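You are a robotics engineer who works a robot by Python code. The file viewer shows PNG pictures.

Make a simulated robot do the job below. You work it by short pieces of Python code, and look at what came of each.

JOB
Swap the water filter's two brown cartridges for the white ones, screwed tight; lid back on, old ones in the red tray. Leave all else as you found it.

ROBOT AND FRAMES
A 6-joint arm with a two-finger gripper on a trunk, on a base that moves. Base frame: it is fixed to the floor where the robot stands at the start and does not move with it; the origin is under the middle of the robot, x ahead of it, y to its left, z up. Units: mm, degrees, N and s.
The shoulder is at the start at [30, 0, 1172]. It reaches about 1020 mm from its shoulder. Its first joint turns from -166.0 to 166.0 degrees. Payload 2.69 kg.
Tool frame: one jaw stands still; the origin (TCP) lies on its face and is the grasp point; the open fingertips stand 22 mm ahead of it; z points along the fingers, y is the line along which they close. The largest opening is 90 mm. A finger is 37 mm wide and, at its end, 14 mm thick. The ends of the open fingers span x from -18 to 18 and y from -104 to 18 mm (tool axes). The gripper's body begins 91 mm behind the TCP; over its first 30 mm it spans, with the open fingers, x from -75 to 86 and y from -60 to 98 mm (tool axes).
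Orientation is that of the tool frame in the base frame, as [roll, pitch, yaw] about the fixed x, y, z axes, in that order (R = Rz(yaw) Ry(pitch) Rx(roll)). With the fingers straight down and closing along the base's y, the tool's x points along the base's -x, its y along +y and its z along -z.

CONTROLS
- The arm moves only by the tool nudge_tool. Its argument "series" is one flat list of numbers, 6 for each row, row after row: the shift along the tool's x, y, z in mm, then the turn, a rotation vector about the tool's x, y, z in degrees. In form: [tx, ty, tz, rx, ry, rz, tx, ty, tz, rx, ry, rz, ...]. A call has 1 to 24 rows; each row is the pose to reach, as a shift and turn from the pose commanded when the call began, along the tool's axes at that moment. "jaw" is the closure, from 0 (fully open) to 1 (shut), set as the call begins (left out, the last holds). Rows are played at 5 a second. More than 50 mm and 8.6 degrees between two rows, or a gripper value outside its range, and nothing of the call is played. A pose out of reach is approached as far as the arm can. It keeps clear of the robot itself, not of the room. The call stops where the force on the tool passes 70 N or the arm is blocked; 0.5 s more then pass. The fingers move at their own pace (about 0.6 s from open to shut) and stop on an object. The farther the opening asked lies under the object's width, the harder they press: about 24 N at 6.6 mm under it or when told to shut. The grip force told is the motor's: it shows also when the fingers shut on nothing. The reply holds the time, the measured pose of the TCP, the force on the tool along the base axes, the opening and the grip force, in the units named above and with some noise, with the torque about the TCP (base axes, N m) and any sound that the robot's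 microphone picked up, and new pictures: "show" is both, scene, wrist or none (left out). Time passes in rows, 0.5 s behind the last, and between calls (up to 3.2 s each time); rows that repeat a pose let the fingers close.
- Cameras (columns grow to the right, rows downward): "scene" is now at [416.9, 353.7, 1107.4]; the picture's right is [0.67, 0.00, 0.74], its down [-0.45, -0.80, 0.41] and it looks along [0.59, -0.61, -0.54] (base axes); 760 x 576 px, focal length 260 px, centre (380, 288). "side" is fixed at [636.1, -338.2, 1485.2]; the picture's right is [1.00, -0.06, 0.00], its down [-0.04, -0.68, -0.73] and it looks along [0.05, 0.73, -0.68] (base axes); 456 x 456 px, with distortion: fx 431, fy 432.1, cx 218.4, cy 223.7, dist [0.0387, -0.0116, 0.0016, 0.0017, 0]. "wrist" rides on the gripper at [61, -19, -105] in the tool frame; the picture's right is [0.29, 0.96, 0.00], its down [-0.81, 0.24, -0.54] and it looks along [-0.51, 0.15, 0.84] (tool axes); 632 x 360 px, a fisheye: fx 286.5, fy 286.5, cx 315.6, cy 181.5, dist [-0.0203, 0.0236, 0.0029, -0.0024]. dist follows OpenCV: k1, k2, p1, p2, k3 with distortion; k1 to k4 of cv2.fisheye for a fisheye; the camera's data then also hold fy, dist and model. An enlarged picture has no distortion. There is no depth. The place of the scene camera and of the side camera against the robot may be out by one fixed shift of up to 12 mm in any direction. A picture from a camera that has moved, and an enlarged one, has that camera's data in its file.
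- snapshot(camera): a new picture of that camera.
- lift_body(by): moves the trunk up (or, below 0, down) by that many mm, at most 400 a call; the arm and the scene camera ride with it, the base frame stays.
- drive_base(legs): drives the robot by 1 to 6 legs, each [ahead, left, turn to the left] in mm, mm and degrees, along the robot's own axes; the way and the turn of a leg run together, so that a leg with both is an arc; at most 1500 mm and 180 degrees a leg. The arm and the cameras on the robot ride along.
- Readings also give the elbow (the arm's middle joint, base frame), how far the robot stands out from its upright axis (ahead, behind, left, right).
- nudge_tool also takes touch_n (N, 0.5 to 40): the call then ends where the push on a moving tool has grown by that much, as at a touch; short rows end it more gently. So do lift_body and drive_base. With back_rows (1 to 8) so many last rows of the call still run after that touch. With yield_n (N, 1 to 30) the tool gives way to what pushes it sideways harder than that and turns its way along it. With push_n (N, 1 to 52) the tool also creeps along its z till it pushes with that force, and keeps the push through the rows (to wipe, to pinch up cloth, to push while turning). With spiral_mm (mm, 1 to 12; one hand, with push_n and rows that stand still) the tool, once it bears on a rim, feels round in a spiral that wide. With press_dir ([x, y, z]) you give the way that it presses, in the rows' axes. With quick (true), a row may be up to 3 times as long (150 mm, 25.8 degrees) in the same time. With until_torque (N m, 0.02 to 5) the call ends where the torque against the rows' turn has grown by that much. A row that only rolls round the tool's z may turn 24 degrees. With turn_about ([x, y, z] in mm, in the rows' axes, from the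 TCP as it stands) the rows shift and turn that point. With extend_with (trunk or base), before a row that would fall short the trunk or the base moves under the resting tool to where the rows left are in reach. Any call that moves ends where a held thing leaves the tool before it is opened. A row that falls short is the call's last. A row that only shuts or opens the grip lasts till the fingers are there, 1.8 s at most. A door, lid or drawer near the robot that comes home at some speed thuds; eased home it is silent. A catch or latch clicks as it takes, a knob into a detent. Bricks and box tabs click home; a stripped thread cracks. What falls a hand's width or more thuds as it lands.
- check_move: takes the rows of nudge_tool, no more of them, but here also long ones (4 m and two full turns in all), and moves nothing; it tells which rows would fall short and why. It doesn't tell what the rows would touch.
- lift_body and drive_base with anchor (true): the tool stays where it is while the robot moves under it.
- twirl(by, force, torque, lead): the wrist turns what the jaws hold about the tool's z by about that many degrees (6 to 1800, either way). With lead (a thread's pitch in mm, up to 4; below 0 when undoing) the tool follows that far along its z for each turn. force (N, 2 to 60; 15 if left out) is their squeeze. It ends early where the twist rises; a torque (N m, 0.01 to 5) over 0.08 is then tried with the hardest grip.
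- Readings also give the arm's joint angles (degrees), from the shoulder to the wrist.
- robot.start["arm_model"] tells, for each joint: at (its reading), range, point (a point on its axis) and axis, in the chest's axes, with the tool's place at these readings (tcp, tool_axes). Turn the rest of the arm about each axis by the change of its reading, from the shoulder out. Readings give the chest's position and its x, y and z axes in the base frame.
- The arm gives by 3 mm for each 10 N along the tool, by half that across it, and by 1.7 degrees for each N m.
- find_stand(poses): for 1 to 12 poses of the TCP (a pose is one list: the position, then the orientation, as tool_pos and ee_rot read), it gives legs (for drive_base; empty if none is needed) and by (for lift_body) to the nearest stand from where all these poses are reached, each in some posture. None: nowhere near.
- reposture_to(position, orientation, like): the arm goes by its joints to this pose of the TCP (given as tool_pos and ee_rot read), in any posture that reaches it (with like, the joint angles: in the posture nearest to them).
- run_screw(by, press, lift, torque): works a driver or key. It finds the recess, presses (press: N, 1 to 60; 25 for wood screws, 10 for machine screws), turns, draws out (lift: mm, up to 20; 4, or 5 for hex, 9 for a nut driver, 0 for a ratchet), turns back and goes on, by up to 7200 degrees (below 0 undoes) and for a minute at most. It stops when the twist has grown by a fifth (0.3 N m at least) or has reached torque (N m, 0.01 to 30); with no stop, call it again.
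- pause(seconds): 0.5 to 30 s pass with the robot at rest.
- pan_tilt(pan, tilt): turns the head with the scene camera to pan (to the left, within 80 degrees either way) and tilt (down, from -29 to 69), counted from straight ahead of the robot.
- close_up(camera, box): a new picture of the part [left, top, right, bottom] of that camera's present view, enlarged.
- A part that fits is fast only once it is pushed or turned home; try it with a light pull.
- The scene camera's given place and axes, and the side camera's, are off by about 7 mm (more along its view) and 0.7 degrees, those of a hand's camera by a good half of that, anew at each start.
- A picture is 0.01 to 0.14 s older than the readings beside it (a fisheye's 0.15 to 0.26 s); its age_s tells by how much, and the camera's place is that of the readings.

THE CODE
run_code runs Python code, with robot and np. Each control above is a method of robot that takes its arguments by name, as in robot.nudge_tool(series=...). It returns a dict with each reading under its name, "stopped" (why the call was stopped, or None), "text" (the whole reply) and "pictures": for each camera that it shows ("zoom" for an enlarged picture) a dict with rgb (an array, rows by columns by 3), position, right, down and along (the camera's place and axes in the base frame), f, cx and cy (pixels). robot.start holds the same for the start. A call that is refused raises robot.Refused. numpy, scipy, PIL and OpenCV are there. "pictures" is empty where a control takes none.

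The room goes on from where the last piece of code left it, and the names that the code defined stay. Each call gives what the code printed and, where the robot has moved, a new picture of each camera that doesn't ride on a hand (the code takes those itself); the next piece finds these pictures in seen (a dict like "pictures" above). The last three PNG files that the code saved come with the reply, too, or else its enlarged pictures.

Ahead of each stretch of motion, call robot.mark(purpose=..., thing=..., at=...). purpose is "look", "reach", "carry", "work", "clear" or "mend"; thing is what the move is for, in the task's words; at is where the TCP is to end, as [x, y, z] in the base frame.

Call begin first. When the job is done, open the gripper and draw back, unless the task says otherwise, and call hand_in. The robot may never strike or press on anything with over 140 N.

Request:
begin()

```text
The code runs in /workdir/runs/start0.
time: 0.0
tool_pos: [340.4, 310.4, 1013.1]
ee_rot: [-180.0, -0.1, 180.0]
contact_force: [0.2, 0.6, -0.4]
wrist_torque: [0.04, 0.02, 0.0]
grip_width: 89.9
finger_force: 0.1
joint angles: [-45.0, 21.5, 0.0, 122.7, 0.0, 35.7, 45.0]
elbow: [159.0, 130.6, 1534.7]
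trunk travel left (down, up): [-240.0, 300.0]
robot x, y, heading: [-3.6, 0.5, 0.1]
stands out: [436.0, 270.0, 422.0, 270.0]
chest position: [2.3, 1.6, 1171.1]
chest axes: [[1.0, 0.0, -0.002], [0.0, 1.0, -0.0015], [0.002, 0.0015, 1.0]]
head pan, tilt: [-47.7, 37.2]
at 0 s; pictures: scene, side
```

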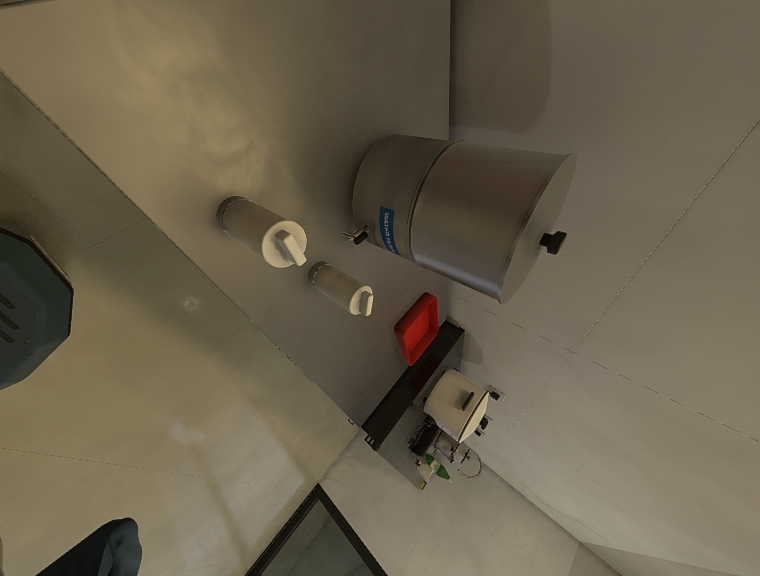

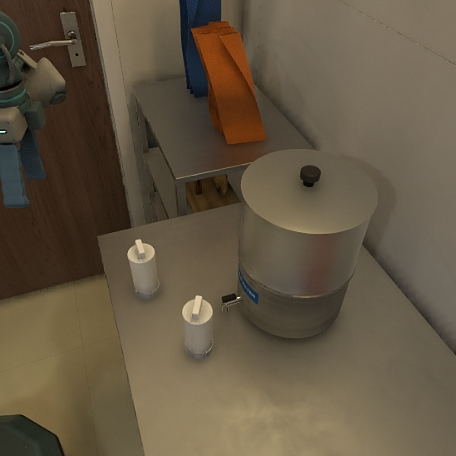

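```python
import json
for k,v in robot.start.items():
    if k not in('pictures','text'): print(k,v)
for k,p in robot.start['pictures'].items():
    print(k,{a:(b if a!='rgb' else b.shape) for a,b in p.items()})
from PIL import Image
def save(p,name,s=1):
    im=Image.fromarray(p['rgb'] if isinstance(p,dict) else p)
    if s!=1: im=im.resize((int(im.width*s),int(im.height*s)),Image.LANCZOS)
    im.save(name)
w=robot.snapshot(camera='wrist')
print({a:(b if a!='rgb' else b.shape) for a,b in w['pictures']['wrist'].items()})
save(w['pictures']['wrist'],'w.png',2)
save(robot.start['pictures']['scene'],'s.png',2)
save(robot.start['pictures']['side'],'d.png',2.5)
```

```text
stopped None
time 0.0
tool_pos [340.4, 310.4, 1013.1]
ee_rot [-180.0, -0.1, 180.0]
contact_force [0.2, 0.6, -0.4]
wrist_torque [0.04, 0.02, 0.0]
grip_width 89.9
finger_force 0.1
joint angles [-45.0, 21.5, 0.0, 122.7, 0.0, 35.7, 45.0]
elbow [159.0, 130.6, 1534.7]
trunk travel left (down, up) [-240.0, 300.0]
robot x, y, heading [-3.6, 0.5, 0.1]
stands out [436.0, 270.0, 422.0, 270.0]
chest position [2.3, 1.6, 1171.1]
chest axes [[1.0, 0.0, -0.002], [0.0, 1.0, -0.0015], [0.002, 0.0015, 1.0]]
head pan, tilt [-47.7, 37.2]
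arm_model {'at': [-45.01, 21.54, 0.0, 122.72, -0.03, 35.68, 45.04], 'range': [[-164.0, 164.0], [-84.0, 118.0], [0.0, 0.0], [2.0, 147.0], [-164.0, 164.0], [-115.0, 115.0], [-172.0, 172.0]], 'point': [[28.1, -1.5, -172.4], [27.7, -1.8, 0.7], [59.1, 29.6, 114.0], [158.3, 129.0, 363.9], [230.6, 201.3, 290.0], [336.1, 306.8, 83.7], [336.3, 306.9, 13.7]], 'axis': [[0.002, 0.0015, -1.0], [-0.7072, 0.707, -0.0003], [0.0, 0.0, 0.0], [-0.7072, 0.707, -0.0003], [0.4145, 0.4143, -0.8103], [-0.7076, 0.7066, -0.0006], [0.0029, 0.002, -1.0]], 'slides': [False, False, False, False, False, False, False], 'tcp': [336.8, 307.2, -154.3], 'tool_axes': [[-1.0, 0.0, -0.0029], [0.0, 1.0, 0.002], [0.0029, 0.002, -1.0]]}
scene {'position': array([ 416.9,  353.7, 1107.4]), 'right': array([0.6739, 0.0008, 0.7388]), 'down': array([-0.4468, -0.7961,  0.4083]), 'along': array([ 0.5885, -0.6052, -0.5361]), 'f': 259.8, 'cx': 380.0, 'cy': 288.0, 'age_s': 0.04, 'rgb': (576, 760, 3)}
wrist {'position': array([ 279.5,  291.4, 1119.7]), 'right': array([-0.2876,  0.9578, -0.0015]), 'down': array([0.8091, 0.2437, 0.5348]), 'along': array([ 0.5126,  0.1525, -0.8449]), 'f': 286.5, 'cx': 315.6, 'cy': 181.5, 'fy': 286.5, 'dist': array([-0.0203,  0.0236,  0.0029, -0.0024]), 'model': 'fisheye', 'age_s': 0.231, 'rgb': (360, 632, 3)}
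side {'position': array([ 636.1, -338.2, 1485.2]), 'right': array([ 0.9979, -0.0641,  0.    ]), 'down': array([-0.0438, -0.681 , -0.731 ]), 'along': array([ 0.0469,  0.7295, -0.6824]), 'f': 431.0, 'cx': 218.4, 'cy': 223.7, 'fy': 432.1, 'dist': array([ 0.0387, -0.0116,  0.0016,  0.0017,  0.    ]), 'model': 'radial', 'age_s': 0.024, 'rgb': (456, 456, 3)}
{'position': array([ 279.5,  291.4, 1119.7]), 'right': array([-0.2876,  0.9578, -0.0015]), 'down': array([0.8091, 0.2437, 0.5348]), 'along': array([ 0.5126,  0.1525, -0.8449]), 'f': 286.5, 'cx': 315.6, 'cy': 181.5, 'fy': 286.5, 'dist': array([-0.0203,  0.0236,  0.0029, -0.0024]), 'model': 'fisheye', 'age_s': 0.231, 'rgb': (360, 632, 3)}
at 0 s; pictures: w.png, s.png, d.png
```

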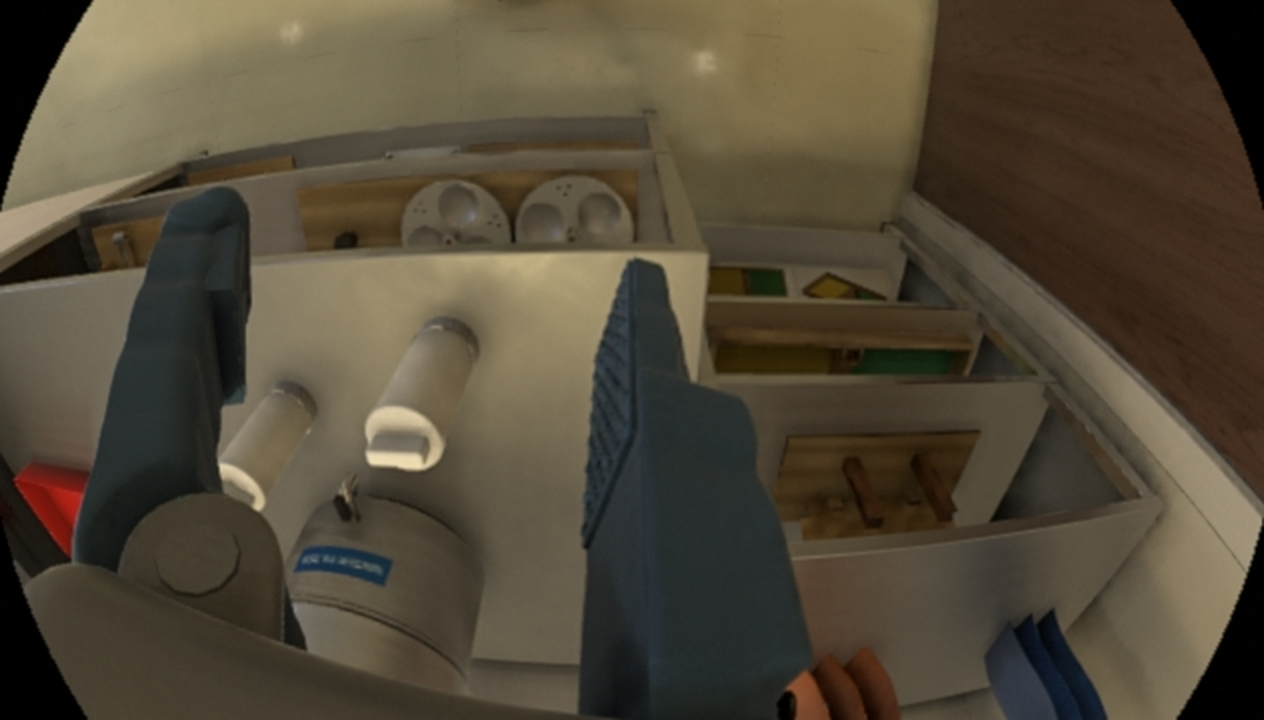

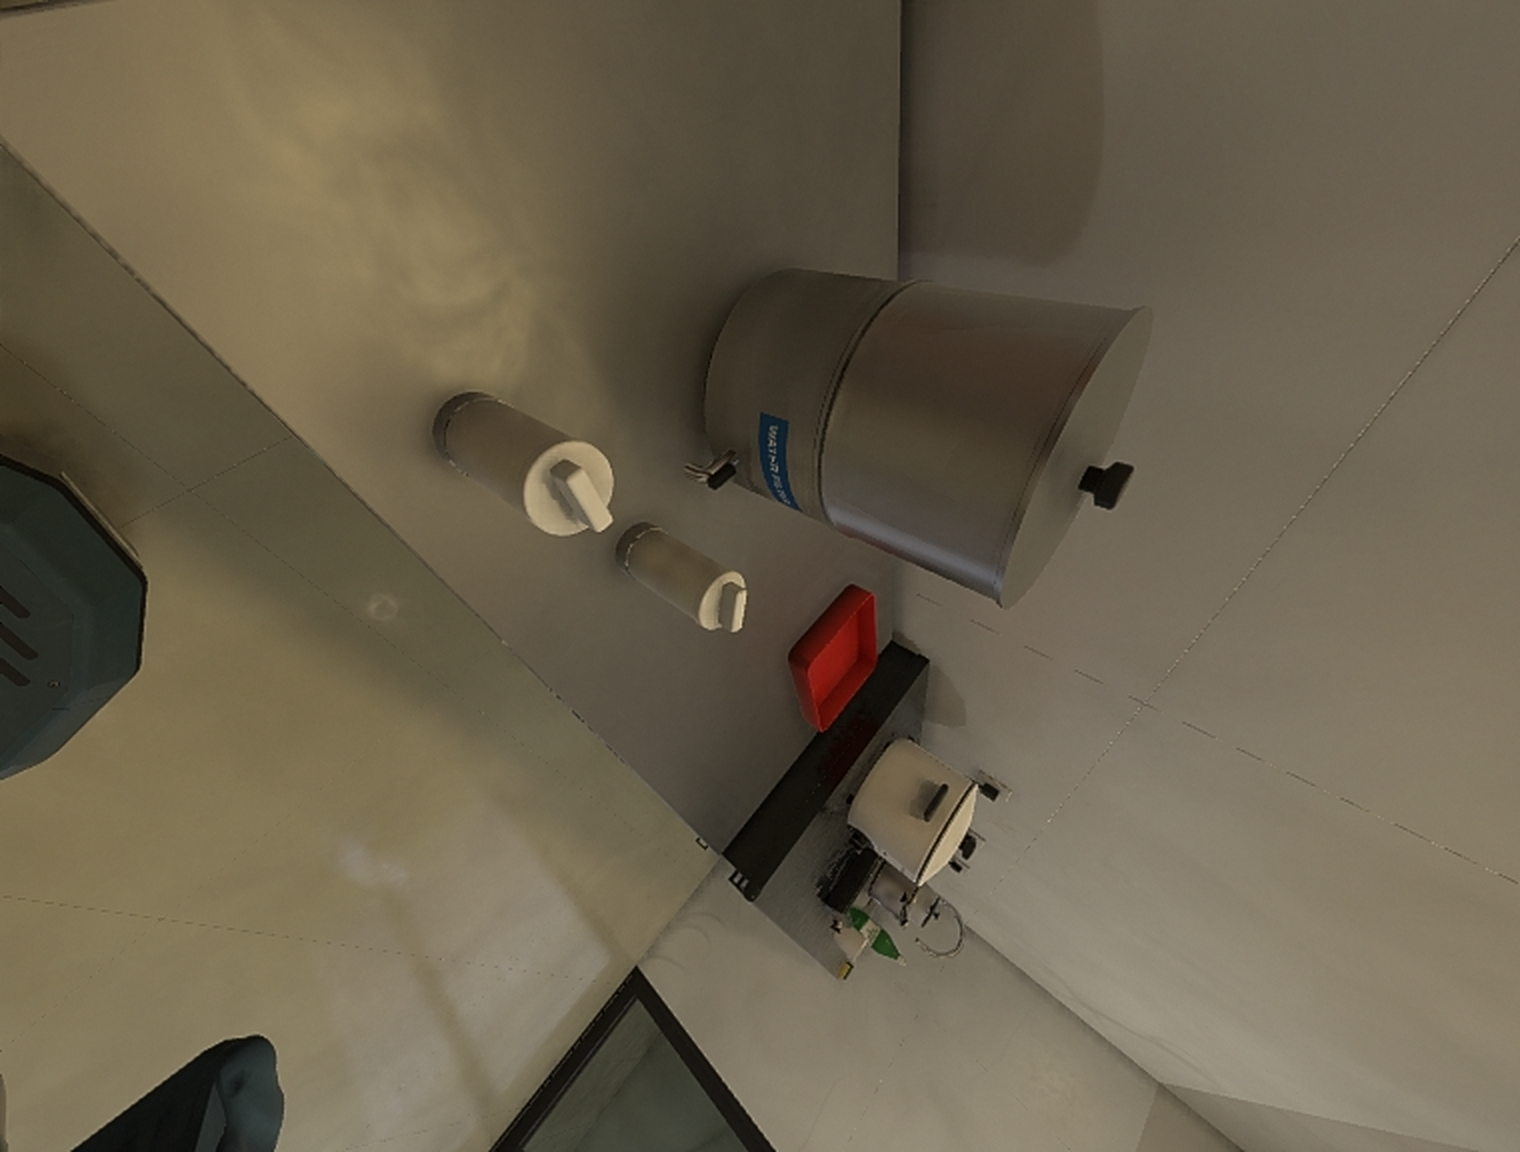

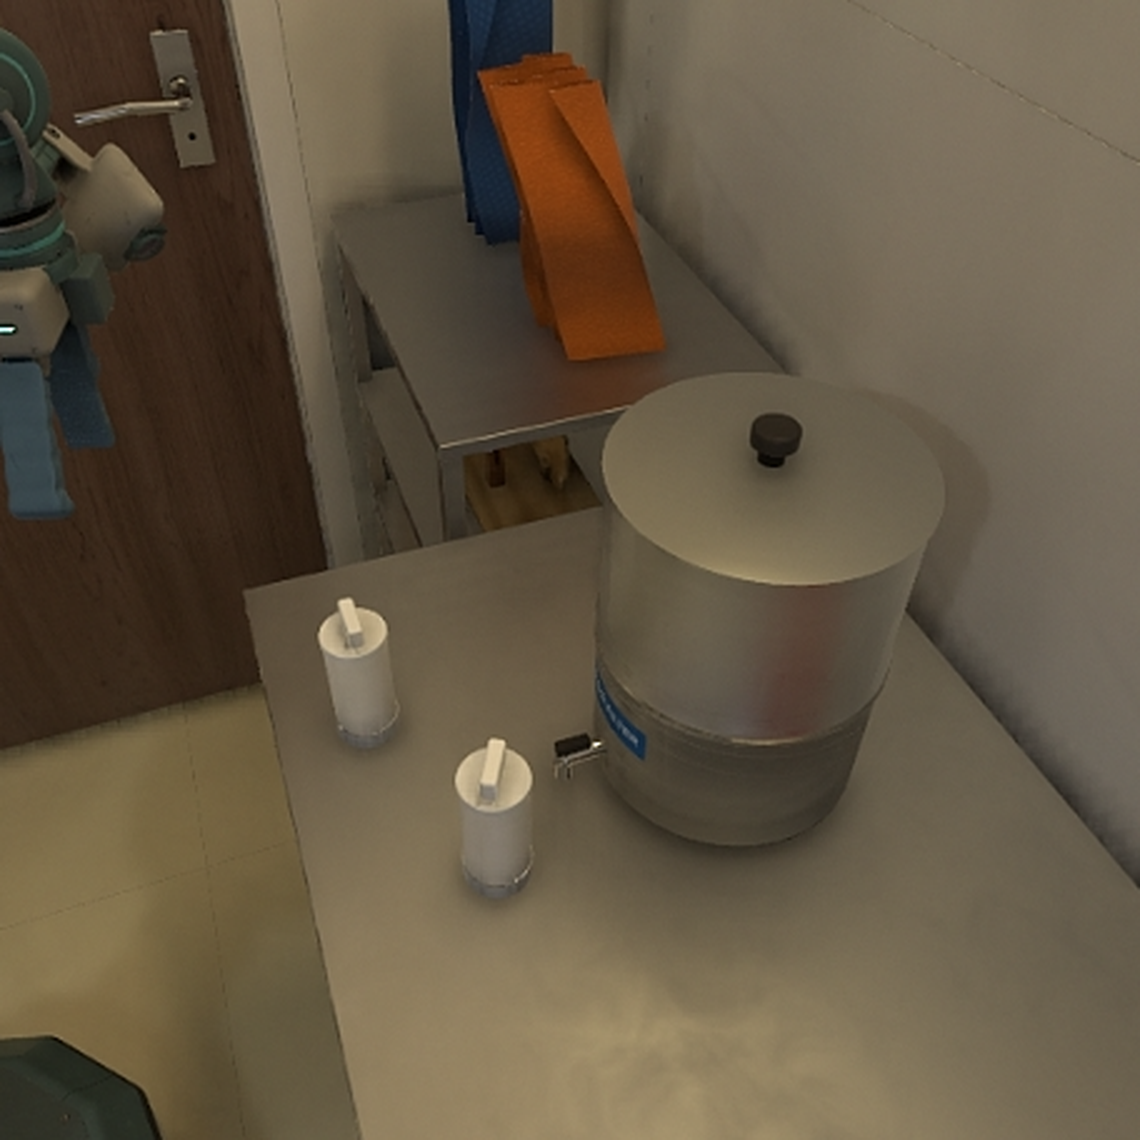

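```python
import cv2
from scipy.spatial.transform import Rotation as Rot
np.set_printoptions(precision=2,suppress=True,linewidth=150)
def camR(p): return np.array([p['right'],p['down'],p['along']],float).T
def Kof(p): return np.array([[p['f'],0,p['cx']],[0,p.get('fy',p['f']),p['cy']],[0,0,1]],float)
def ray(p,u,v):
    K=Kof(p); pt=np.array([[[u,v]]],float)
    if p.get('model')=='fisheye': xy=cv2.fisheye.undistortPoints(pt,K,np.array(p['dist'],float))[0,0]
    elif p.get('dist') is not None: xy=cv2.undistortPoints(pt,K,np.array(p['dist'],float))[0,0]
    else: xy=np.array([(u-p['cx'])/p['f'],(v-p['cy'])/p.get('fy',p['f'])])
    d=camR(p)@np.array([xy[0],xy[1],1]); return np.array(p['position'],float),d/np.linalg.norm(d)
def proj(p,P):
    P=np.atleast_2d(np.array(P,float)); c=(P-np.array(p['position']))@camR(p); K=Kof(p)
    if p.get('model')=='fisheye':
        r=np.hypot(c[:,0],c[:,1]); th=np.arctan2(r,c[:,2]); k=p['dist']
        td=th*(1+k[0]*th**2+k[1]*th**4+k[2]*th**6+k[3]*th**8)
        return np.c_[K[0,0]*td*c[:,0]/r+K[0,2],K[1,1]*td*c[:,1]/r+K[1,2]]
    d=np.array(p['dist'],float) if p.get('dist') is not None else np.zeros(5)
    return cv2.projectPoints(c,np.zeros(3),np.zeros(3),K,d)[0][:,0]
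def tri(obs):
    A=np.zeros((3,3));b=np.zeros(3);rs=[ray(*o) for o in obs]
    for o,d in rs:
        M=np.eye(3)-np.outer(d,d);A+=M;b+=M@o
    X=np.linalg.solve(A,b)
    return X,[round(float(np.linalg.norm(np.cross(X-o,d))),1) for o,d in rs]
def onz(p,u,v,z):
    o,d=ray(p,u,v); return o+d*(z-o[2])/d[2]
def cu(cam,box,name=None):
    r=robot.close_up(camera=cam,box=box); p=r['pictures']['zoom']
    if name: save(p,name)
    return p
S0=robot.start['pictures']['scene'];D0=robot.start['pictures']['side'];W0=robot.start['pictures']['wrist']
z1=cu('scene',[200,175,390,335],'a.png'); z2=cu('side',[110,225,260,375],'b.png'); z3=cu('side',[215,130,435,350],'c.png')
for z in (z1,z2,z3): print({a:(b if a!='rgb' else b.shape) for a,b in z.items()})
```

```text
{'position': array([ 416.9,  353.7, 1107.4]), 'right': array([0.67, 0.  , 0.74]), 'down': array([-0.45, -0.8 ,  0.41]), 'along': array([ 0.59, -0.61, -0.54]), 'f': 935.1, 'cx': 686.0, 'cy': 406.8, 'age_s': 0.04, 'rgb': (576, 760, 3)}
{'position': array([ 636.1, -338.2, 1485.2]), 'right': array([ 1.  , -0.06,  0.  ]), 'down': array([-0.04, -0.68, -0.73]), 'along': array([ 0.05,  0.73, -0.68]), 'f': 1311.6, 'cx': 329.4, 'cy': -2.3, 'age_s': 0.024, 'rgb': (456, 456, 3)}
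{'position': array([ 636.1, -338.2, 1485.2]), 'right': array([ 1.  , -0.06,  0.  ]), 'down': array([-0.04, -0.68, -0.73]), 'along': array([ 0.05,  0.73, -0.68]), 'f': 898.4, 'cx': 8.3, 'cy': 194.5, 'age_s': 0.024, 'rgb': (456, 456, 3)}
at 0 s; pictures: a.png, b.png, c.png
```

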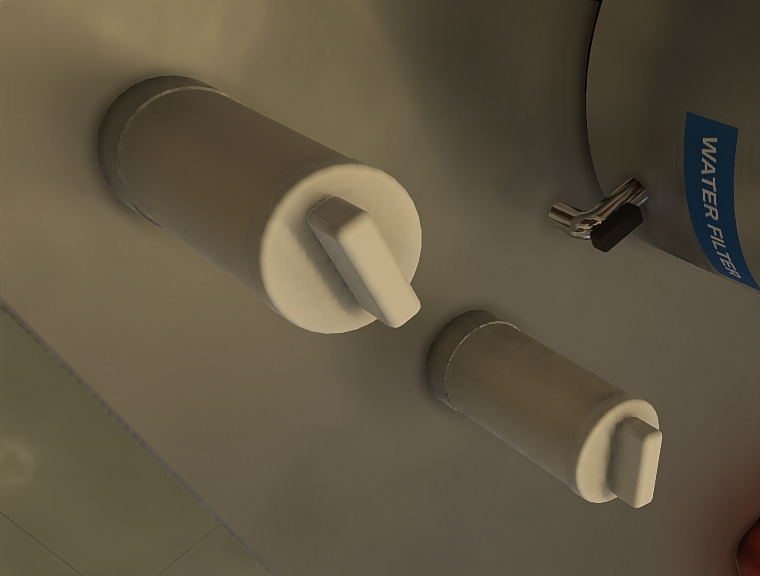

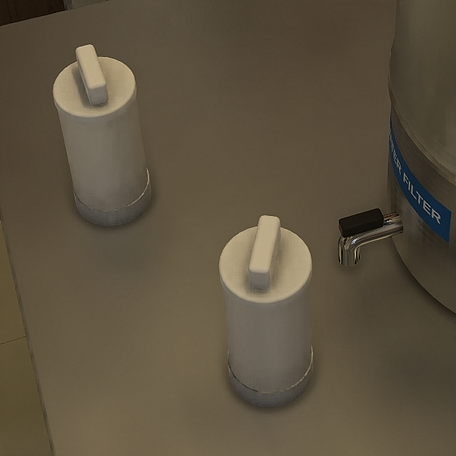

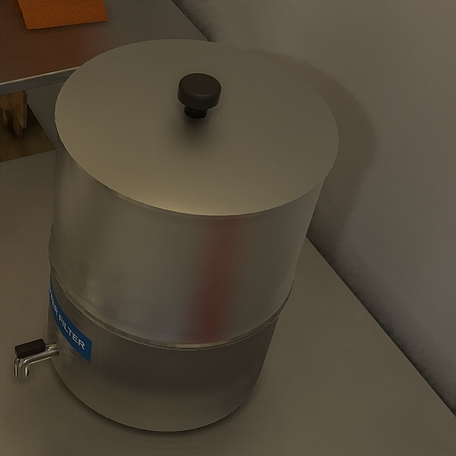

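```python
print('tabA top',tri([(z1,380,268),(z2,90,66),(W0,396/2,459/2)]))
print('tabB top',tri([(z1,649,468),(z2,265,244)]))
print('capA',tri([(z1,341,249),(z2,95,86)]))
print('capB',tri([(z1,618,451),(z2,265,264)]))
print('knob',tri([(S0,1122/2,486/2),(z3,200,85)]))
print('tap',tri([(z1,620,230),(z2,361,218)]))
a1=cu('scene',[210,185,330,275]); a2=cu('side',[105,230,181,306]); a3=cu('wrist',[165,150,265,245])
save(a1,'a.png',1.5);save(a2,'b.png',2);save(a3,'c.png',2)
print(a3['rgb'].shape)
```

```text
tabA top (array([522.23, 229.6 , 897.68]), [4.0, 6.0, 9.4])
tabB top (array([627.55,  95.69, 895.93]), [1.3, 1.3])
capA (array([524.4 , 233.45, 882.77]), [1.2, 1.2])
capB (array([626.89,  95.33, 877.99]), [1.4, 1.4])
knob (array([ 812.48,  195.29, 1080.93]), [6.7, 6.7])
tap (array([685.51, 161.79, 825.7 ]), [3.3, 3.3])
(632, 632, 3)
at 0 s; pictures: a.png, b.png, c.png
```

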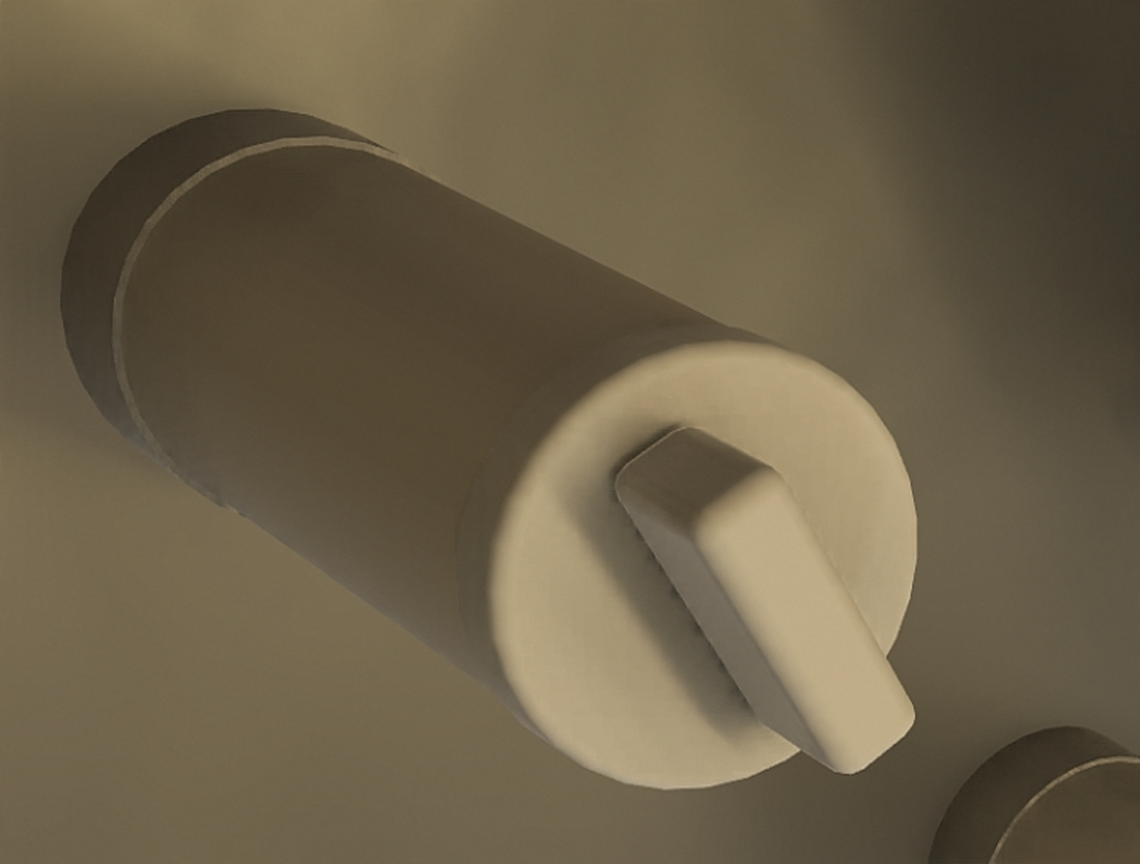

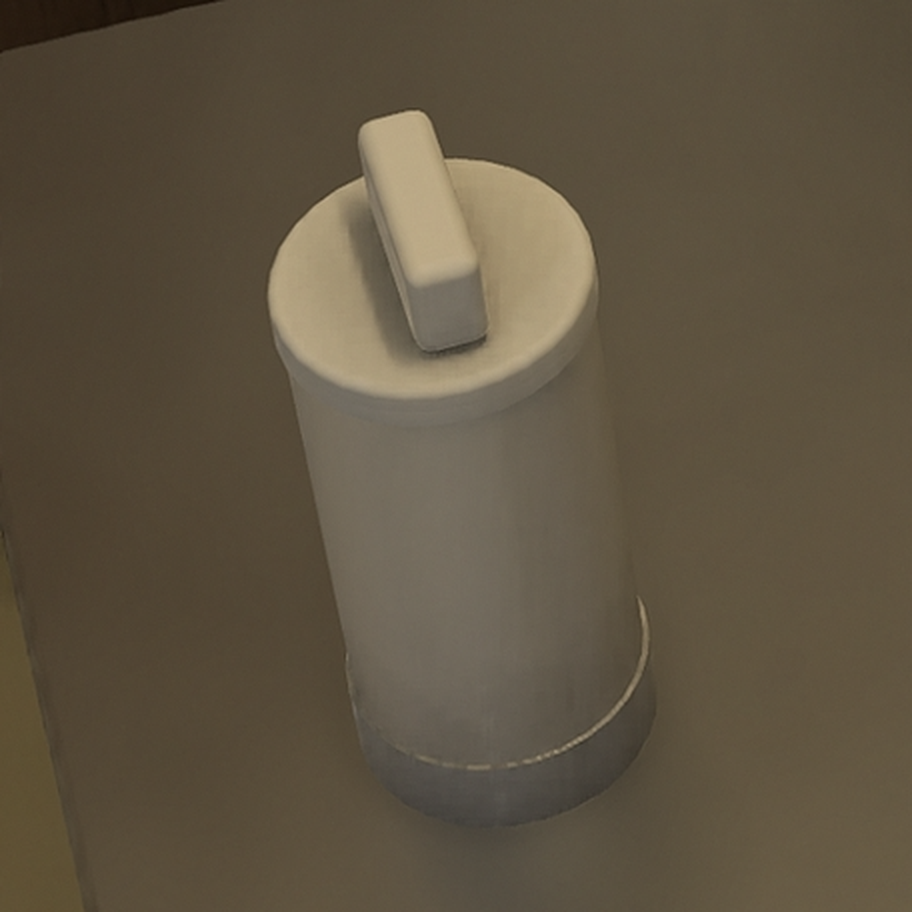

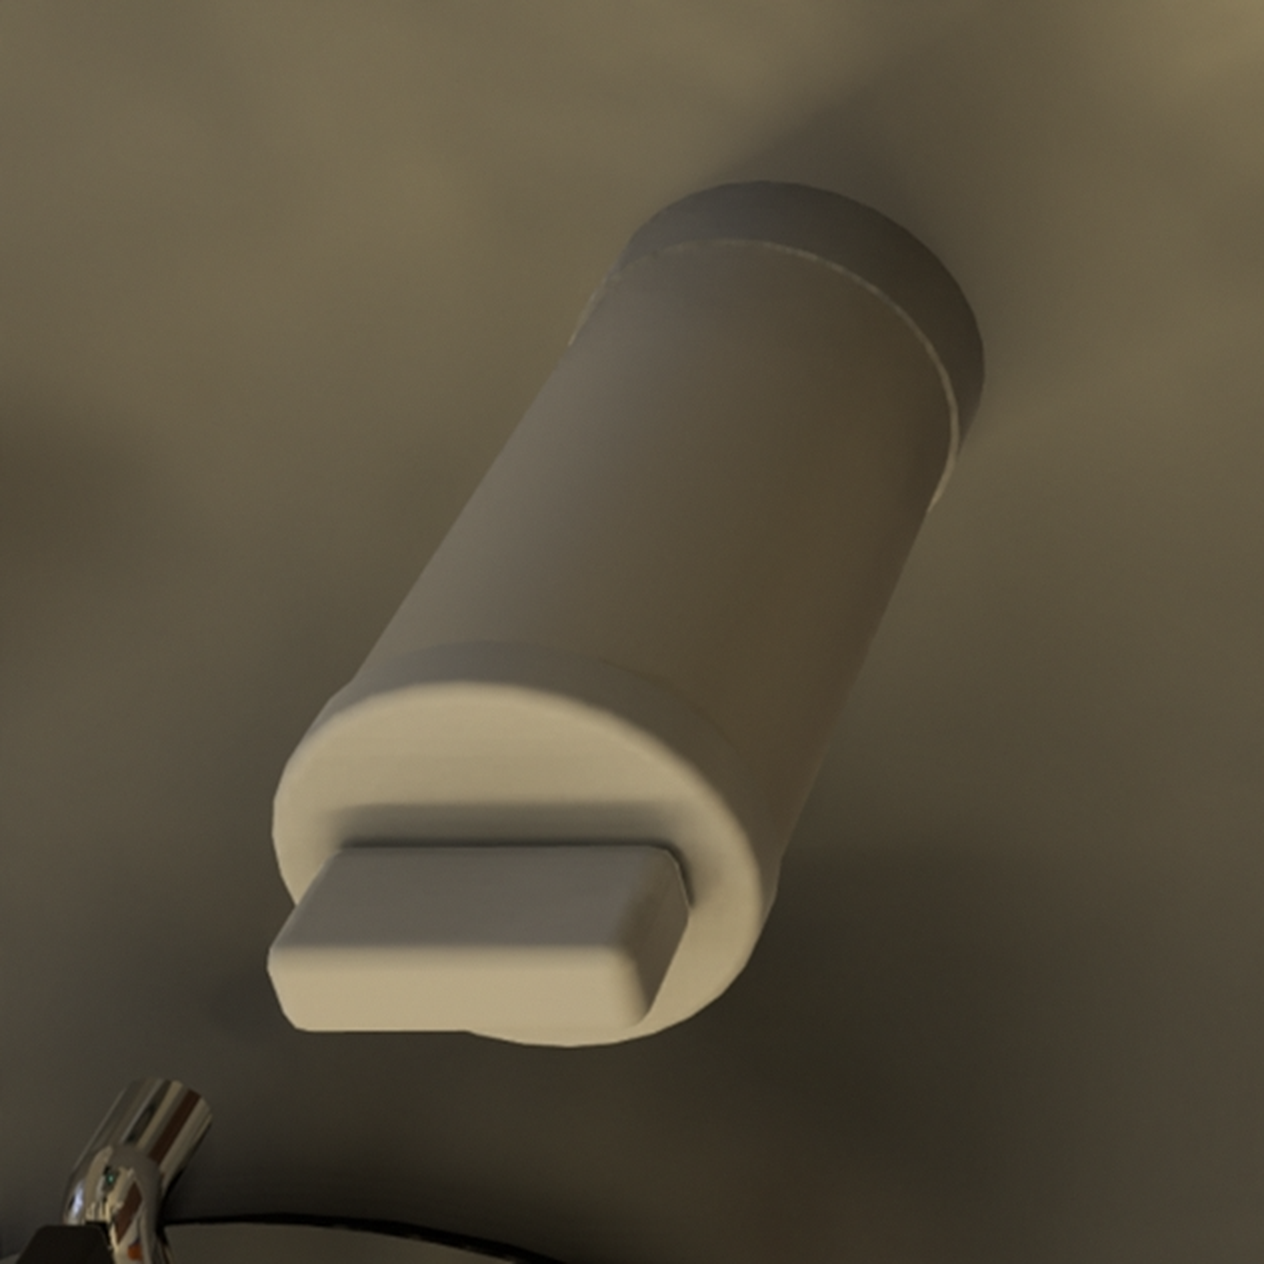

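```python
b1=cu('scene',[430,140,650,310]); b2=cu('side',[232,120,388,276]); b3=cu('scene',[360,285,480,375])
save(b1,'a.png',1.5);save(b2,'b.png',2);save(b3,'c.png',1.5)
```

```text
at 0 s; pictures: a.png, b.png, c.png
```

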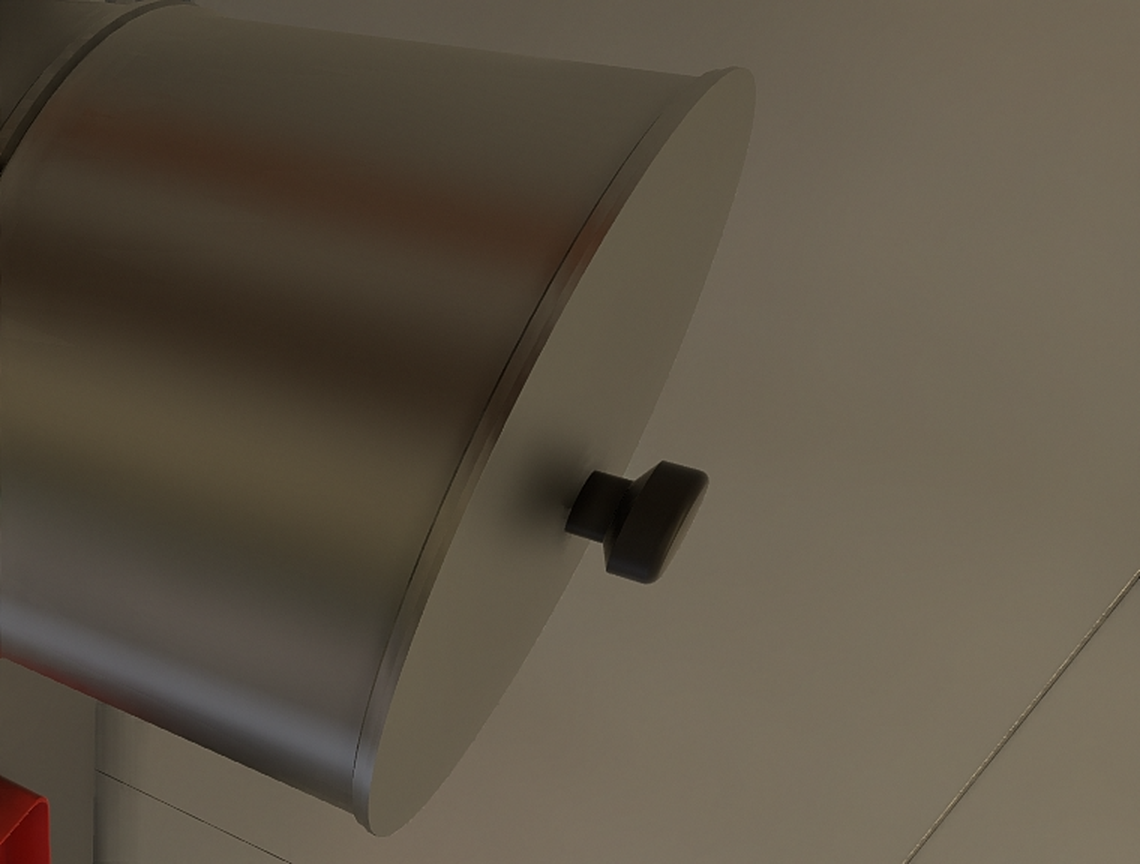

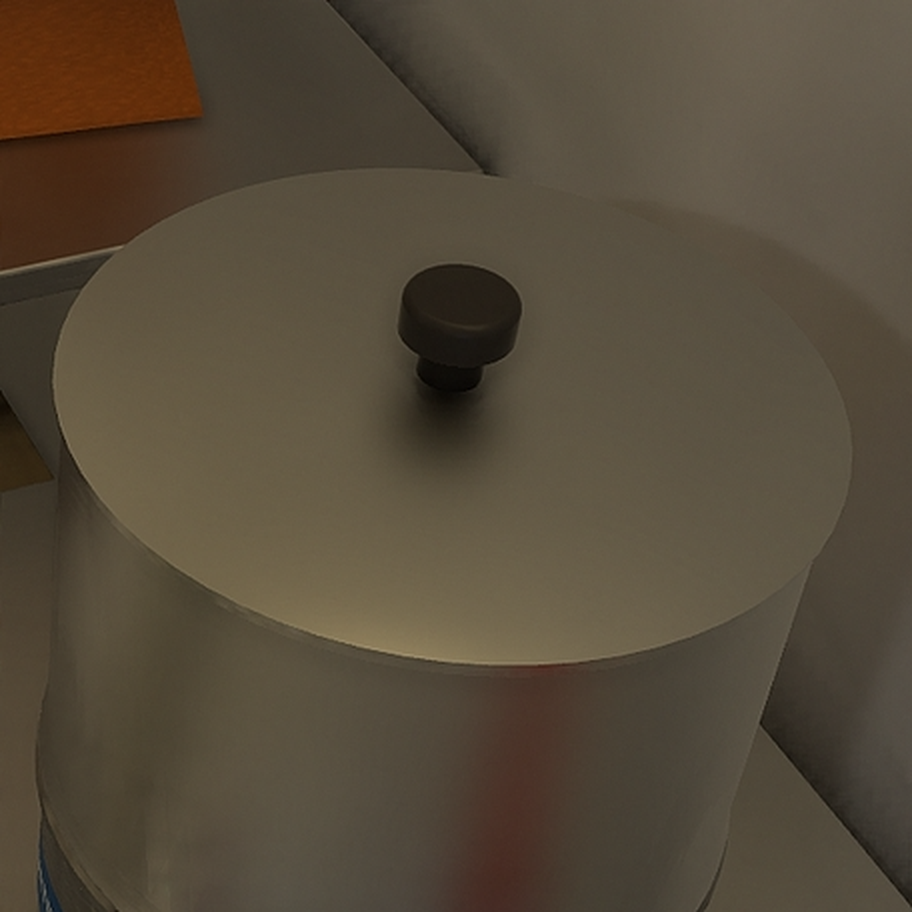

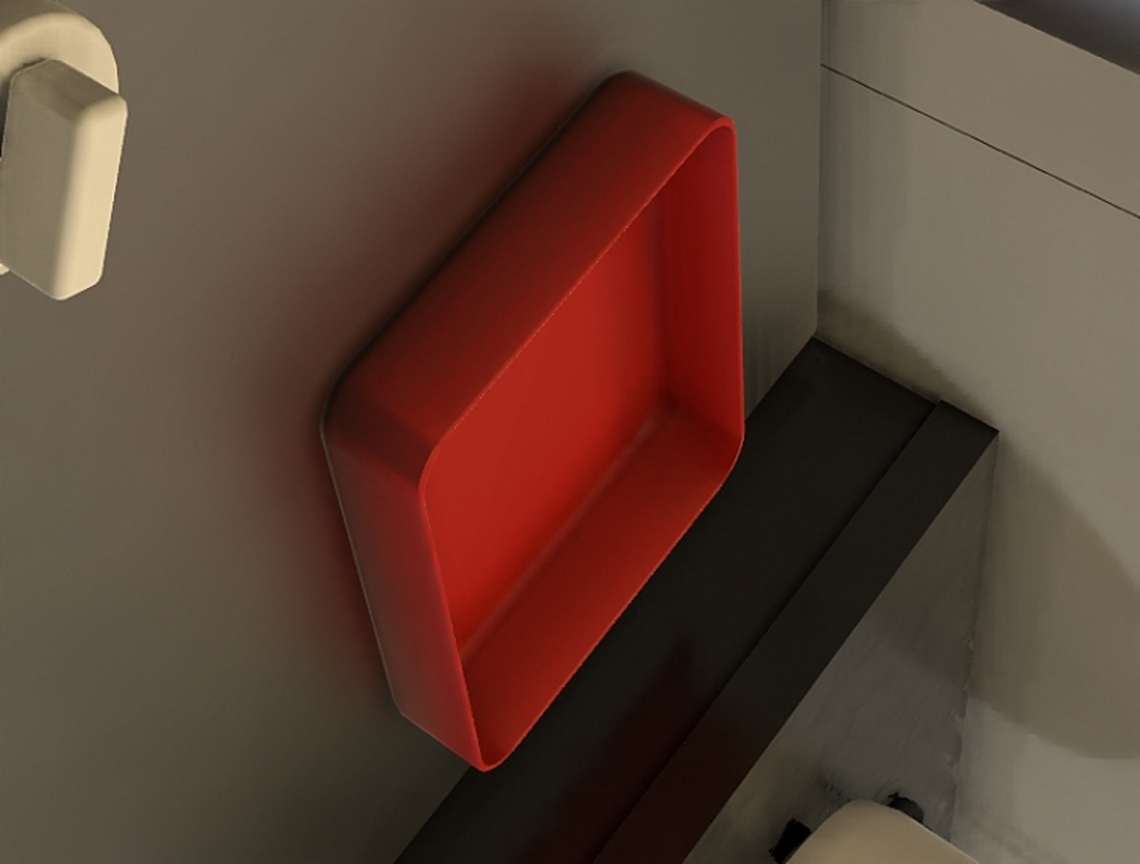

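```python
from scipy.optimize import least_squares
def sc(pts,s): return [((u+.5)/s-.5,(v+.5)/s-.5) for u,v in pts]
def rays(p,pts): return np.array([ray(p,u,v)[1] for u,v in pts])
def circ_res(o,D,c,r):
    # angular-ish distance (mm at the object) from rays to a horizontal circle, signed
    th=np.linspace(0,2*np.pi,1441); C=np.c_[c[0]+r*np.cos(th),c[1]+r*np.sin(th),np.full_like(th,c[2])]-o
    T=np.c_[-np.sin(th),np.cos(th),0*th]
    out=[]
    for d in D:
        X=np.cross(C,d); i=np.argmin((X**2).sum(1)); n=np.cross(d,T[i]); n/=np.linalg.norm(n); out.append(C[i]@n)
    return np.array(out)
OBS=[ # cam, pic, circle name, pts
('scene',b1,'lid',sc([(738,67),(755,100),(741,172),(700,292),(640,443),(560,600),(480,727),(420,810),(383,836),(369,810),(387,716),(440,567),(520,400),(600,250),(680,122)],1.5)),
('side',b2,'lid',sc([(53,378),(80,293),(150,229),(250,185),(380,168),(500,177),(760,289),(830,370),(852,460),(820,553),(720,625),(600,658),(480,663),(330,637),(200,581),(100,497)],2)),
('scene',a1,'capA',sc([(730,341),(820,370),(885,435),(917,535),(905,620),(760,771),(672,790),(580,761),(510,683),(490,590),(515,490),(580,405),(650,358)],1.5)),
('side',a2,'capA',sc([(269,295),(290,232),(340,188),(470,159),(540,180),(585,228),(596,275),(570,340),(500,386),(420,398),(340,387),(285,342)],2)),
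('wrist',a3,'capA',sc([(273,820),(298,750),(360,703),(460,682),(560,698),(660,745),(735,815),(762,900),(745,965),(690,1016),(570,1047),(480,1033),(290,890)],2)),
('scene',a1,'botA',sc([(265,109),(195,116),(130,155),(85,208),(62,280),(70,355),(100,412)],1.5)),
('side',a2,'botA',sc([(366,765),(395,798),(440,820),(490,826),(560,812),(620,773),(655,715)],2)),
('wrist',a3,'botA',sc([(632,236),(690,196),(765,181),(840,196),(910,237),(960,290),(984,370)],2)),
('scene',a1,'ringA',sc([(380,147),(320,137),(255,144),(190,179),(140,232),(114,305),(118,385),(150,448)],1.5)),
('side',a2,'ringA',sc([(420,761),(480,770),(550,760),(610,721),(645,668),(648,625)],2)),
('wrist',a3,'ringA',sc([(660,250),(730,239),(810,252),(880,290),(935,350),(958,420),(950,475)],2)),
]
PTS=[[('scene',b1,sc([(683,526)],1.5)[0]),('side',b2,sc([(461,298)],2)[0])],
     [('scene',a1,sc([(812,628)],1.5)[0]),('side',a2,sc([(418,192)],2)[0]),('wrist',a3,sc([(452,996)],2)[0])],
     [('scene',z1,(649,468)),('side',z2,(265,243))]]
cams=['scene','side','wrist']
Rr=[(c,np.array(p['position'],float),rays(p,pts),n) for c,p,n,pts in OBS]
def unpack(x):
    cc={c:(x[6*i:6*i+3],Rot.from_rotvec(np.radians(x[6*i+3:6*i+6])).as_matrix()) for i,c in enumerate(cams)}
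    y=x[18:]
    circ={'lid':(y[0:3],y[3]),'capA':(y[4:7],y[7]),'botA':(np.r_[y[4:6],y[8]],y[9]),'ringA':(np.r_[y[4:6],y[10]],y[9])}
    pts=[np.r_[y[0:2],y[11]],np.r_[y[4:6],y[12]],np.r_[y[13:15],y[12]]]
    return cc,circ,pts
def res(x):
    cc,circ,pts=unpack(x); out=[]
    for c,o,D,n in Rr:
        out+=list(circ_res(o+cc[c][0],D@cc[c][1].T,*circ[n])/0.4)
    for P,ob in zip(pts,PTS):
        for c,p,uv in ob:
            o,d=ray(p,*uv); out+=list(np.cross(P-o-cc[c][0],cc[c][1]@d)/0.7)
    for i,c in enumerate(cams):
        s=(7,.5) if c!='wrist' else (2.5,.28)
        out+=list(x[6*i:6*i+3]/s[0])+list(x[6*i+3:6*i+6]/s[1])
    return np.array(out)
x0=np.r_[np.zeros(18),812,195,1045,115,524,232,880,28,760,29,775,1080,898,627,95]
sol=least_squares(res,x0); cc,circ,pts=unpack(sol.x)
print(sol.x[:18].reshape(3,6)); print(circ); print(pts); print(np.sqrt(np.mean(sol.fun**2)))
```

```text
[[ -2.76  -0.62   0.12  -0.32   0.14   0.02]
 [ -1.23  -3.58 -10.6   -0.45  -0.33   0.04]
 [  0.51   0.54   1.34   0.55  -0.33   0.04]]
{'lid': (array([ 813.94,  187.68, 1045.66]), np.float64(106.6791766629522)), 'capA': (array([527.4 , 222.76, 869.95]), np.float64(25.61999391100823)), 'botA': (array([527.4 , 222.76, 761.25]), np.float64(25.868545928145807)), 'ringA': (array([527.4 , 222.76, 776.47]), np.float64(25.868545928145807))}
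[array([ 813.94,  187.68, 1076.25]), array([527.4 , 222.76, 889.01]), array([630.67,  83.97, 889.01])]
0.6194778354149559
at 0 s; pictures: none, as the robot has not moved
```

```python
def corr(p,c):
    q=dict(p); t,Rm=cc[c]; q['position']=np.array(p['position'])+t
    for k in('right','down','along'): q[k]=Rm@np.array(p[k])
    return q
ZT=761
def topview(p,z,x0,x1,y0,y1,res=1.0):
    xs=np.arange(x1,x0,-res); ys=np.arange(y1,y0,-res)
    X,Y=np.meshgrid(xs,ys,indexing='ij'); P=np.c_[X.ravel(),Y.ravel(),np.full(X.size,z)]
    uv=proj(p,P).astype(np.float32); fr=((P-p['position'])@np.array(p['along']))>0; uv[~fr]=-10
    im=cv2.remap(p['rgb'],uv[:,0].reshape(X.shape),uv[:,1].reshape(X.shape),cv2.INTER_CUBIC)
    return np.ascontiguousarray(im)
def grid(im,x0,x1,y0,y1,res,step):
    for x in np.arange(np.ceil(x0/step)*step,x1,step):
        r=int(round((x1-x)/res)); cv2.line(im,(0,r),(im.shape[1],r),(0,255,255),1); cv2.putText(im,'%d'%x,(2,r-2),0,.45,(255,255,0),1)
    for y in np.arange(np.ceil(y0/step)*step,y1,step):
        c=int(round((y1-y)/res)); cv2.line(im,(c,0),(c,im.shape[0]),(0,255,255),1); cv2.putText(im,'%d'%y,(c+2,12),0,.45,(255,255,0),1)
    return im
B=(300,1150,-650,600)
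save(grid(topview(corr(S0,'scene'),ZT,*B),*B,1,100),'a.png'); save(grid(topview(corr(D0,'side'),ZT,*B),*B,1,100),'b.png'); save(grid(topview(corr(W0,'wrist'),ZT,*B),*B,1,100),'c.png')
q=corr(b3,'scene')
for uv in [(322,425),(622,70),(398,712),(340,378),(608,77),(327,455)]: print('bot',onz(q,*sc([uv],1.5)[0],ZT))
for h in (35,40,45):
    print(h,[onz(q,*sc([uv],1.5)[0],ZT+h)[:2] for uv in [(420,480),(728,118),(742,452),(487,770)]])
q=corr(b2,'side')
print([onz(q,*sc([uv],2)[0],1074) for uv in [(401,297),(522,308)]])
q=corr(b1,'scene')
def at_axis(p,uv,xy):
    o,d=ray(p,*uv); t=((np.array(xy)-o[:2])@d[:2])/(d[:2]@d[:2]); P=o+d*t; return round(P[2],1),round(np.linalg.norm(P[:2]-xy),1)
for uv in [(708,474),(653,582),(662,461),(607,571),(634,479),(603,541),(595,471),(566,530)]: print(uv,at_axis(q,sc([uv],1.5)[0],(813.9,187.7)))
```

```text
bot [ 860.49 -239.37  761.  ]
bot [1021.14 -184.32  761.  ]
bot [ 918.74 -445.63  761.  ]
bot [ 868.67 -223.76  761.  ]
bot [1012.2  -182.26  761.  ]
bot [ 864.06 -256.42  761.  ]
35 [array([ 868.43, -245.97]), array([1037.79, -196.63]), array([1104.46, -419.11]), array([ 932.37, -463.81])]
40 [array([ 861.14, -236.35]), array([1027.78, -187.81]), array([1093.38, -406.72]), array([ 924.05, -450.7 ])]
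45 [array([ 853.85, -226.74]), array([1017.77, -178.98]), array([1082.3 , -394.32]), array([ 915.74, -437.59])]
[array([ 798.21,  191.68, 1074.  ]), array([ 829.15,  185.13, 1074.  ])]
(708, 474) (np.float64(1076.1), np.float64(14.9))
(653, 582) (np.float64(1076.4), np.float64(15.0))
(662, 461) (np.float64(1065.1), np.float64(15.1))
(607, 571) (np.float64(1065.3), np.float64(15.8))
(634, 479) (np.float64(1061.0), np.float64(8.9))
(603, 541) (np.float64(1061.0), np.float64(8.6))
(595, 471) (np.float64(1051.5), np.float64(8.2))
(566, 530) (np.float64(1051.5), np.float64(8.7))
at 0 s; pictures: a.png, b.png, c.png
```

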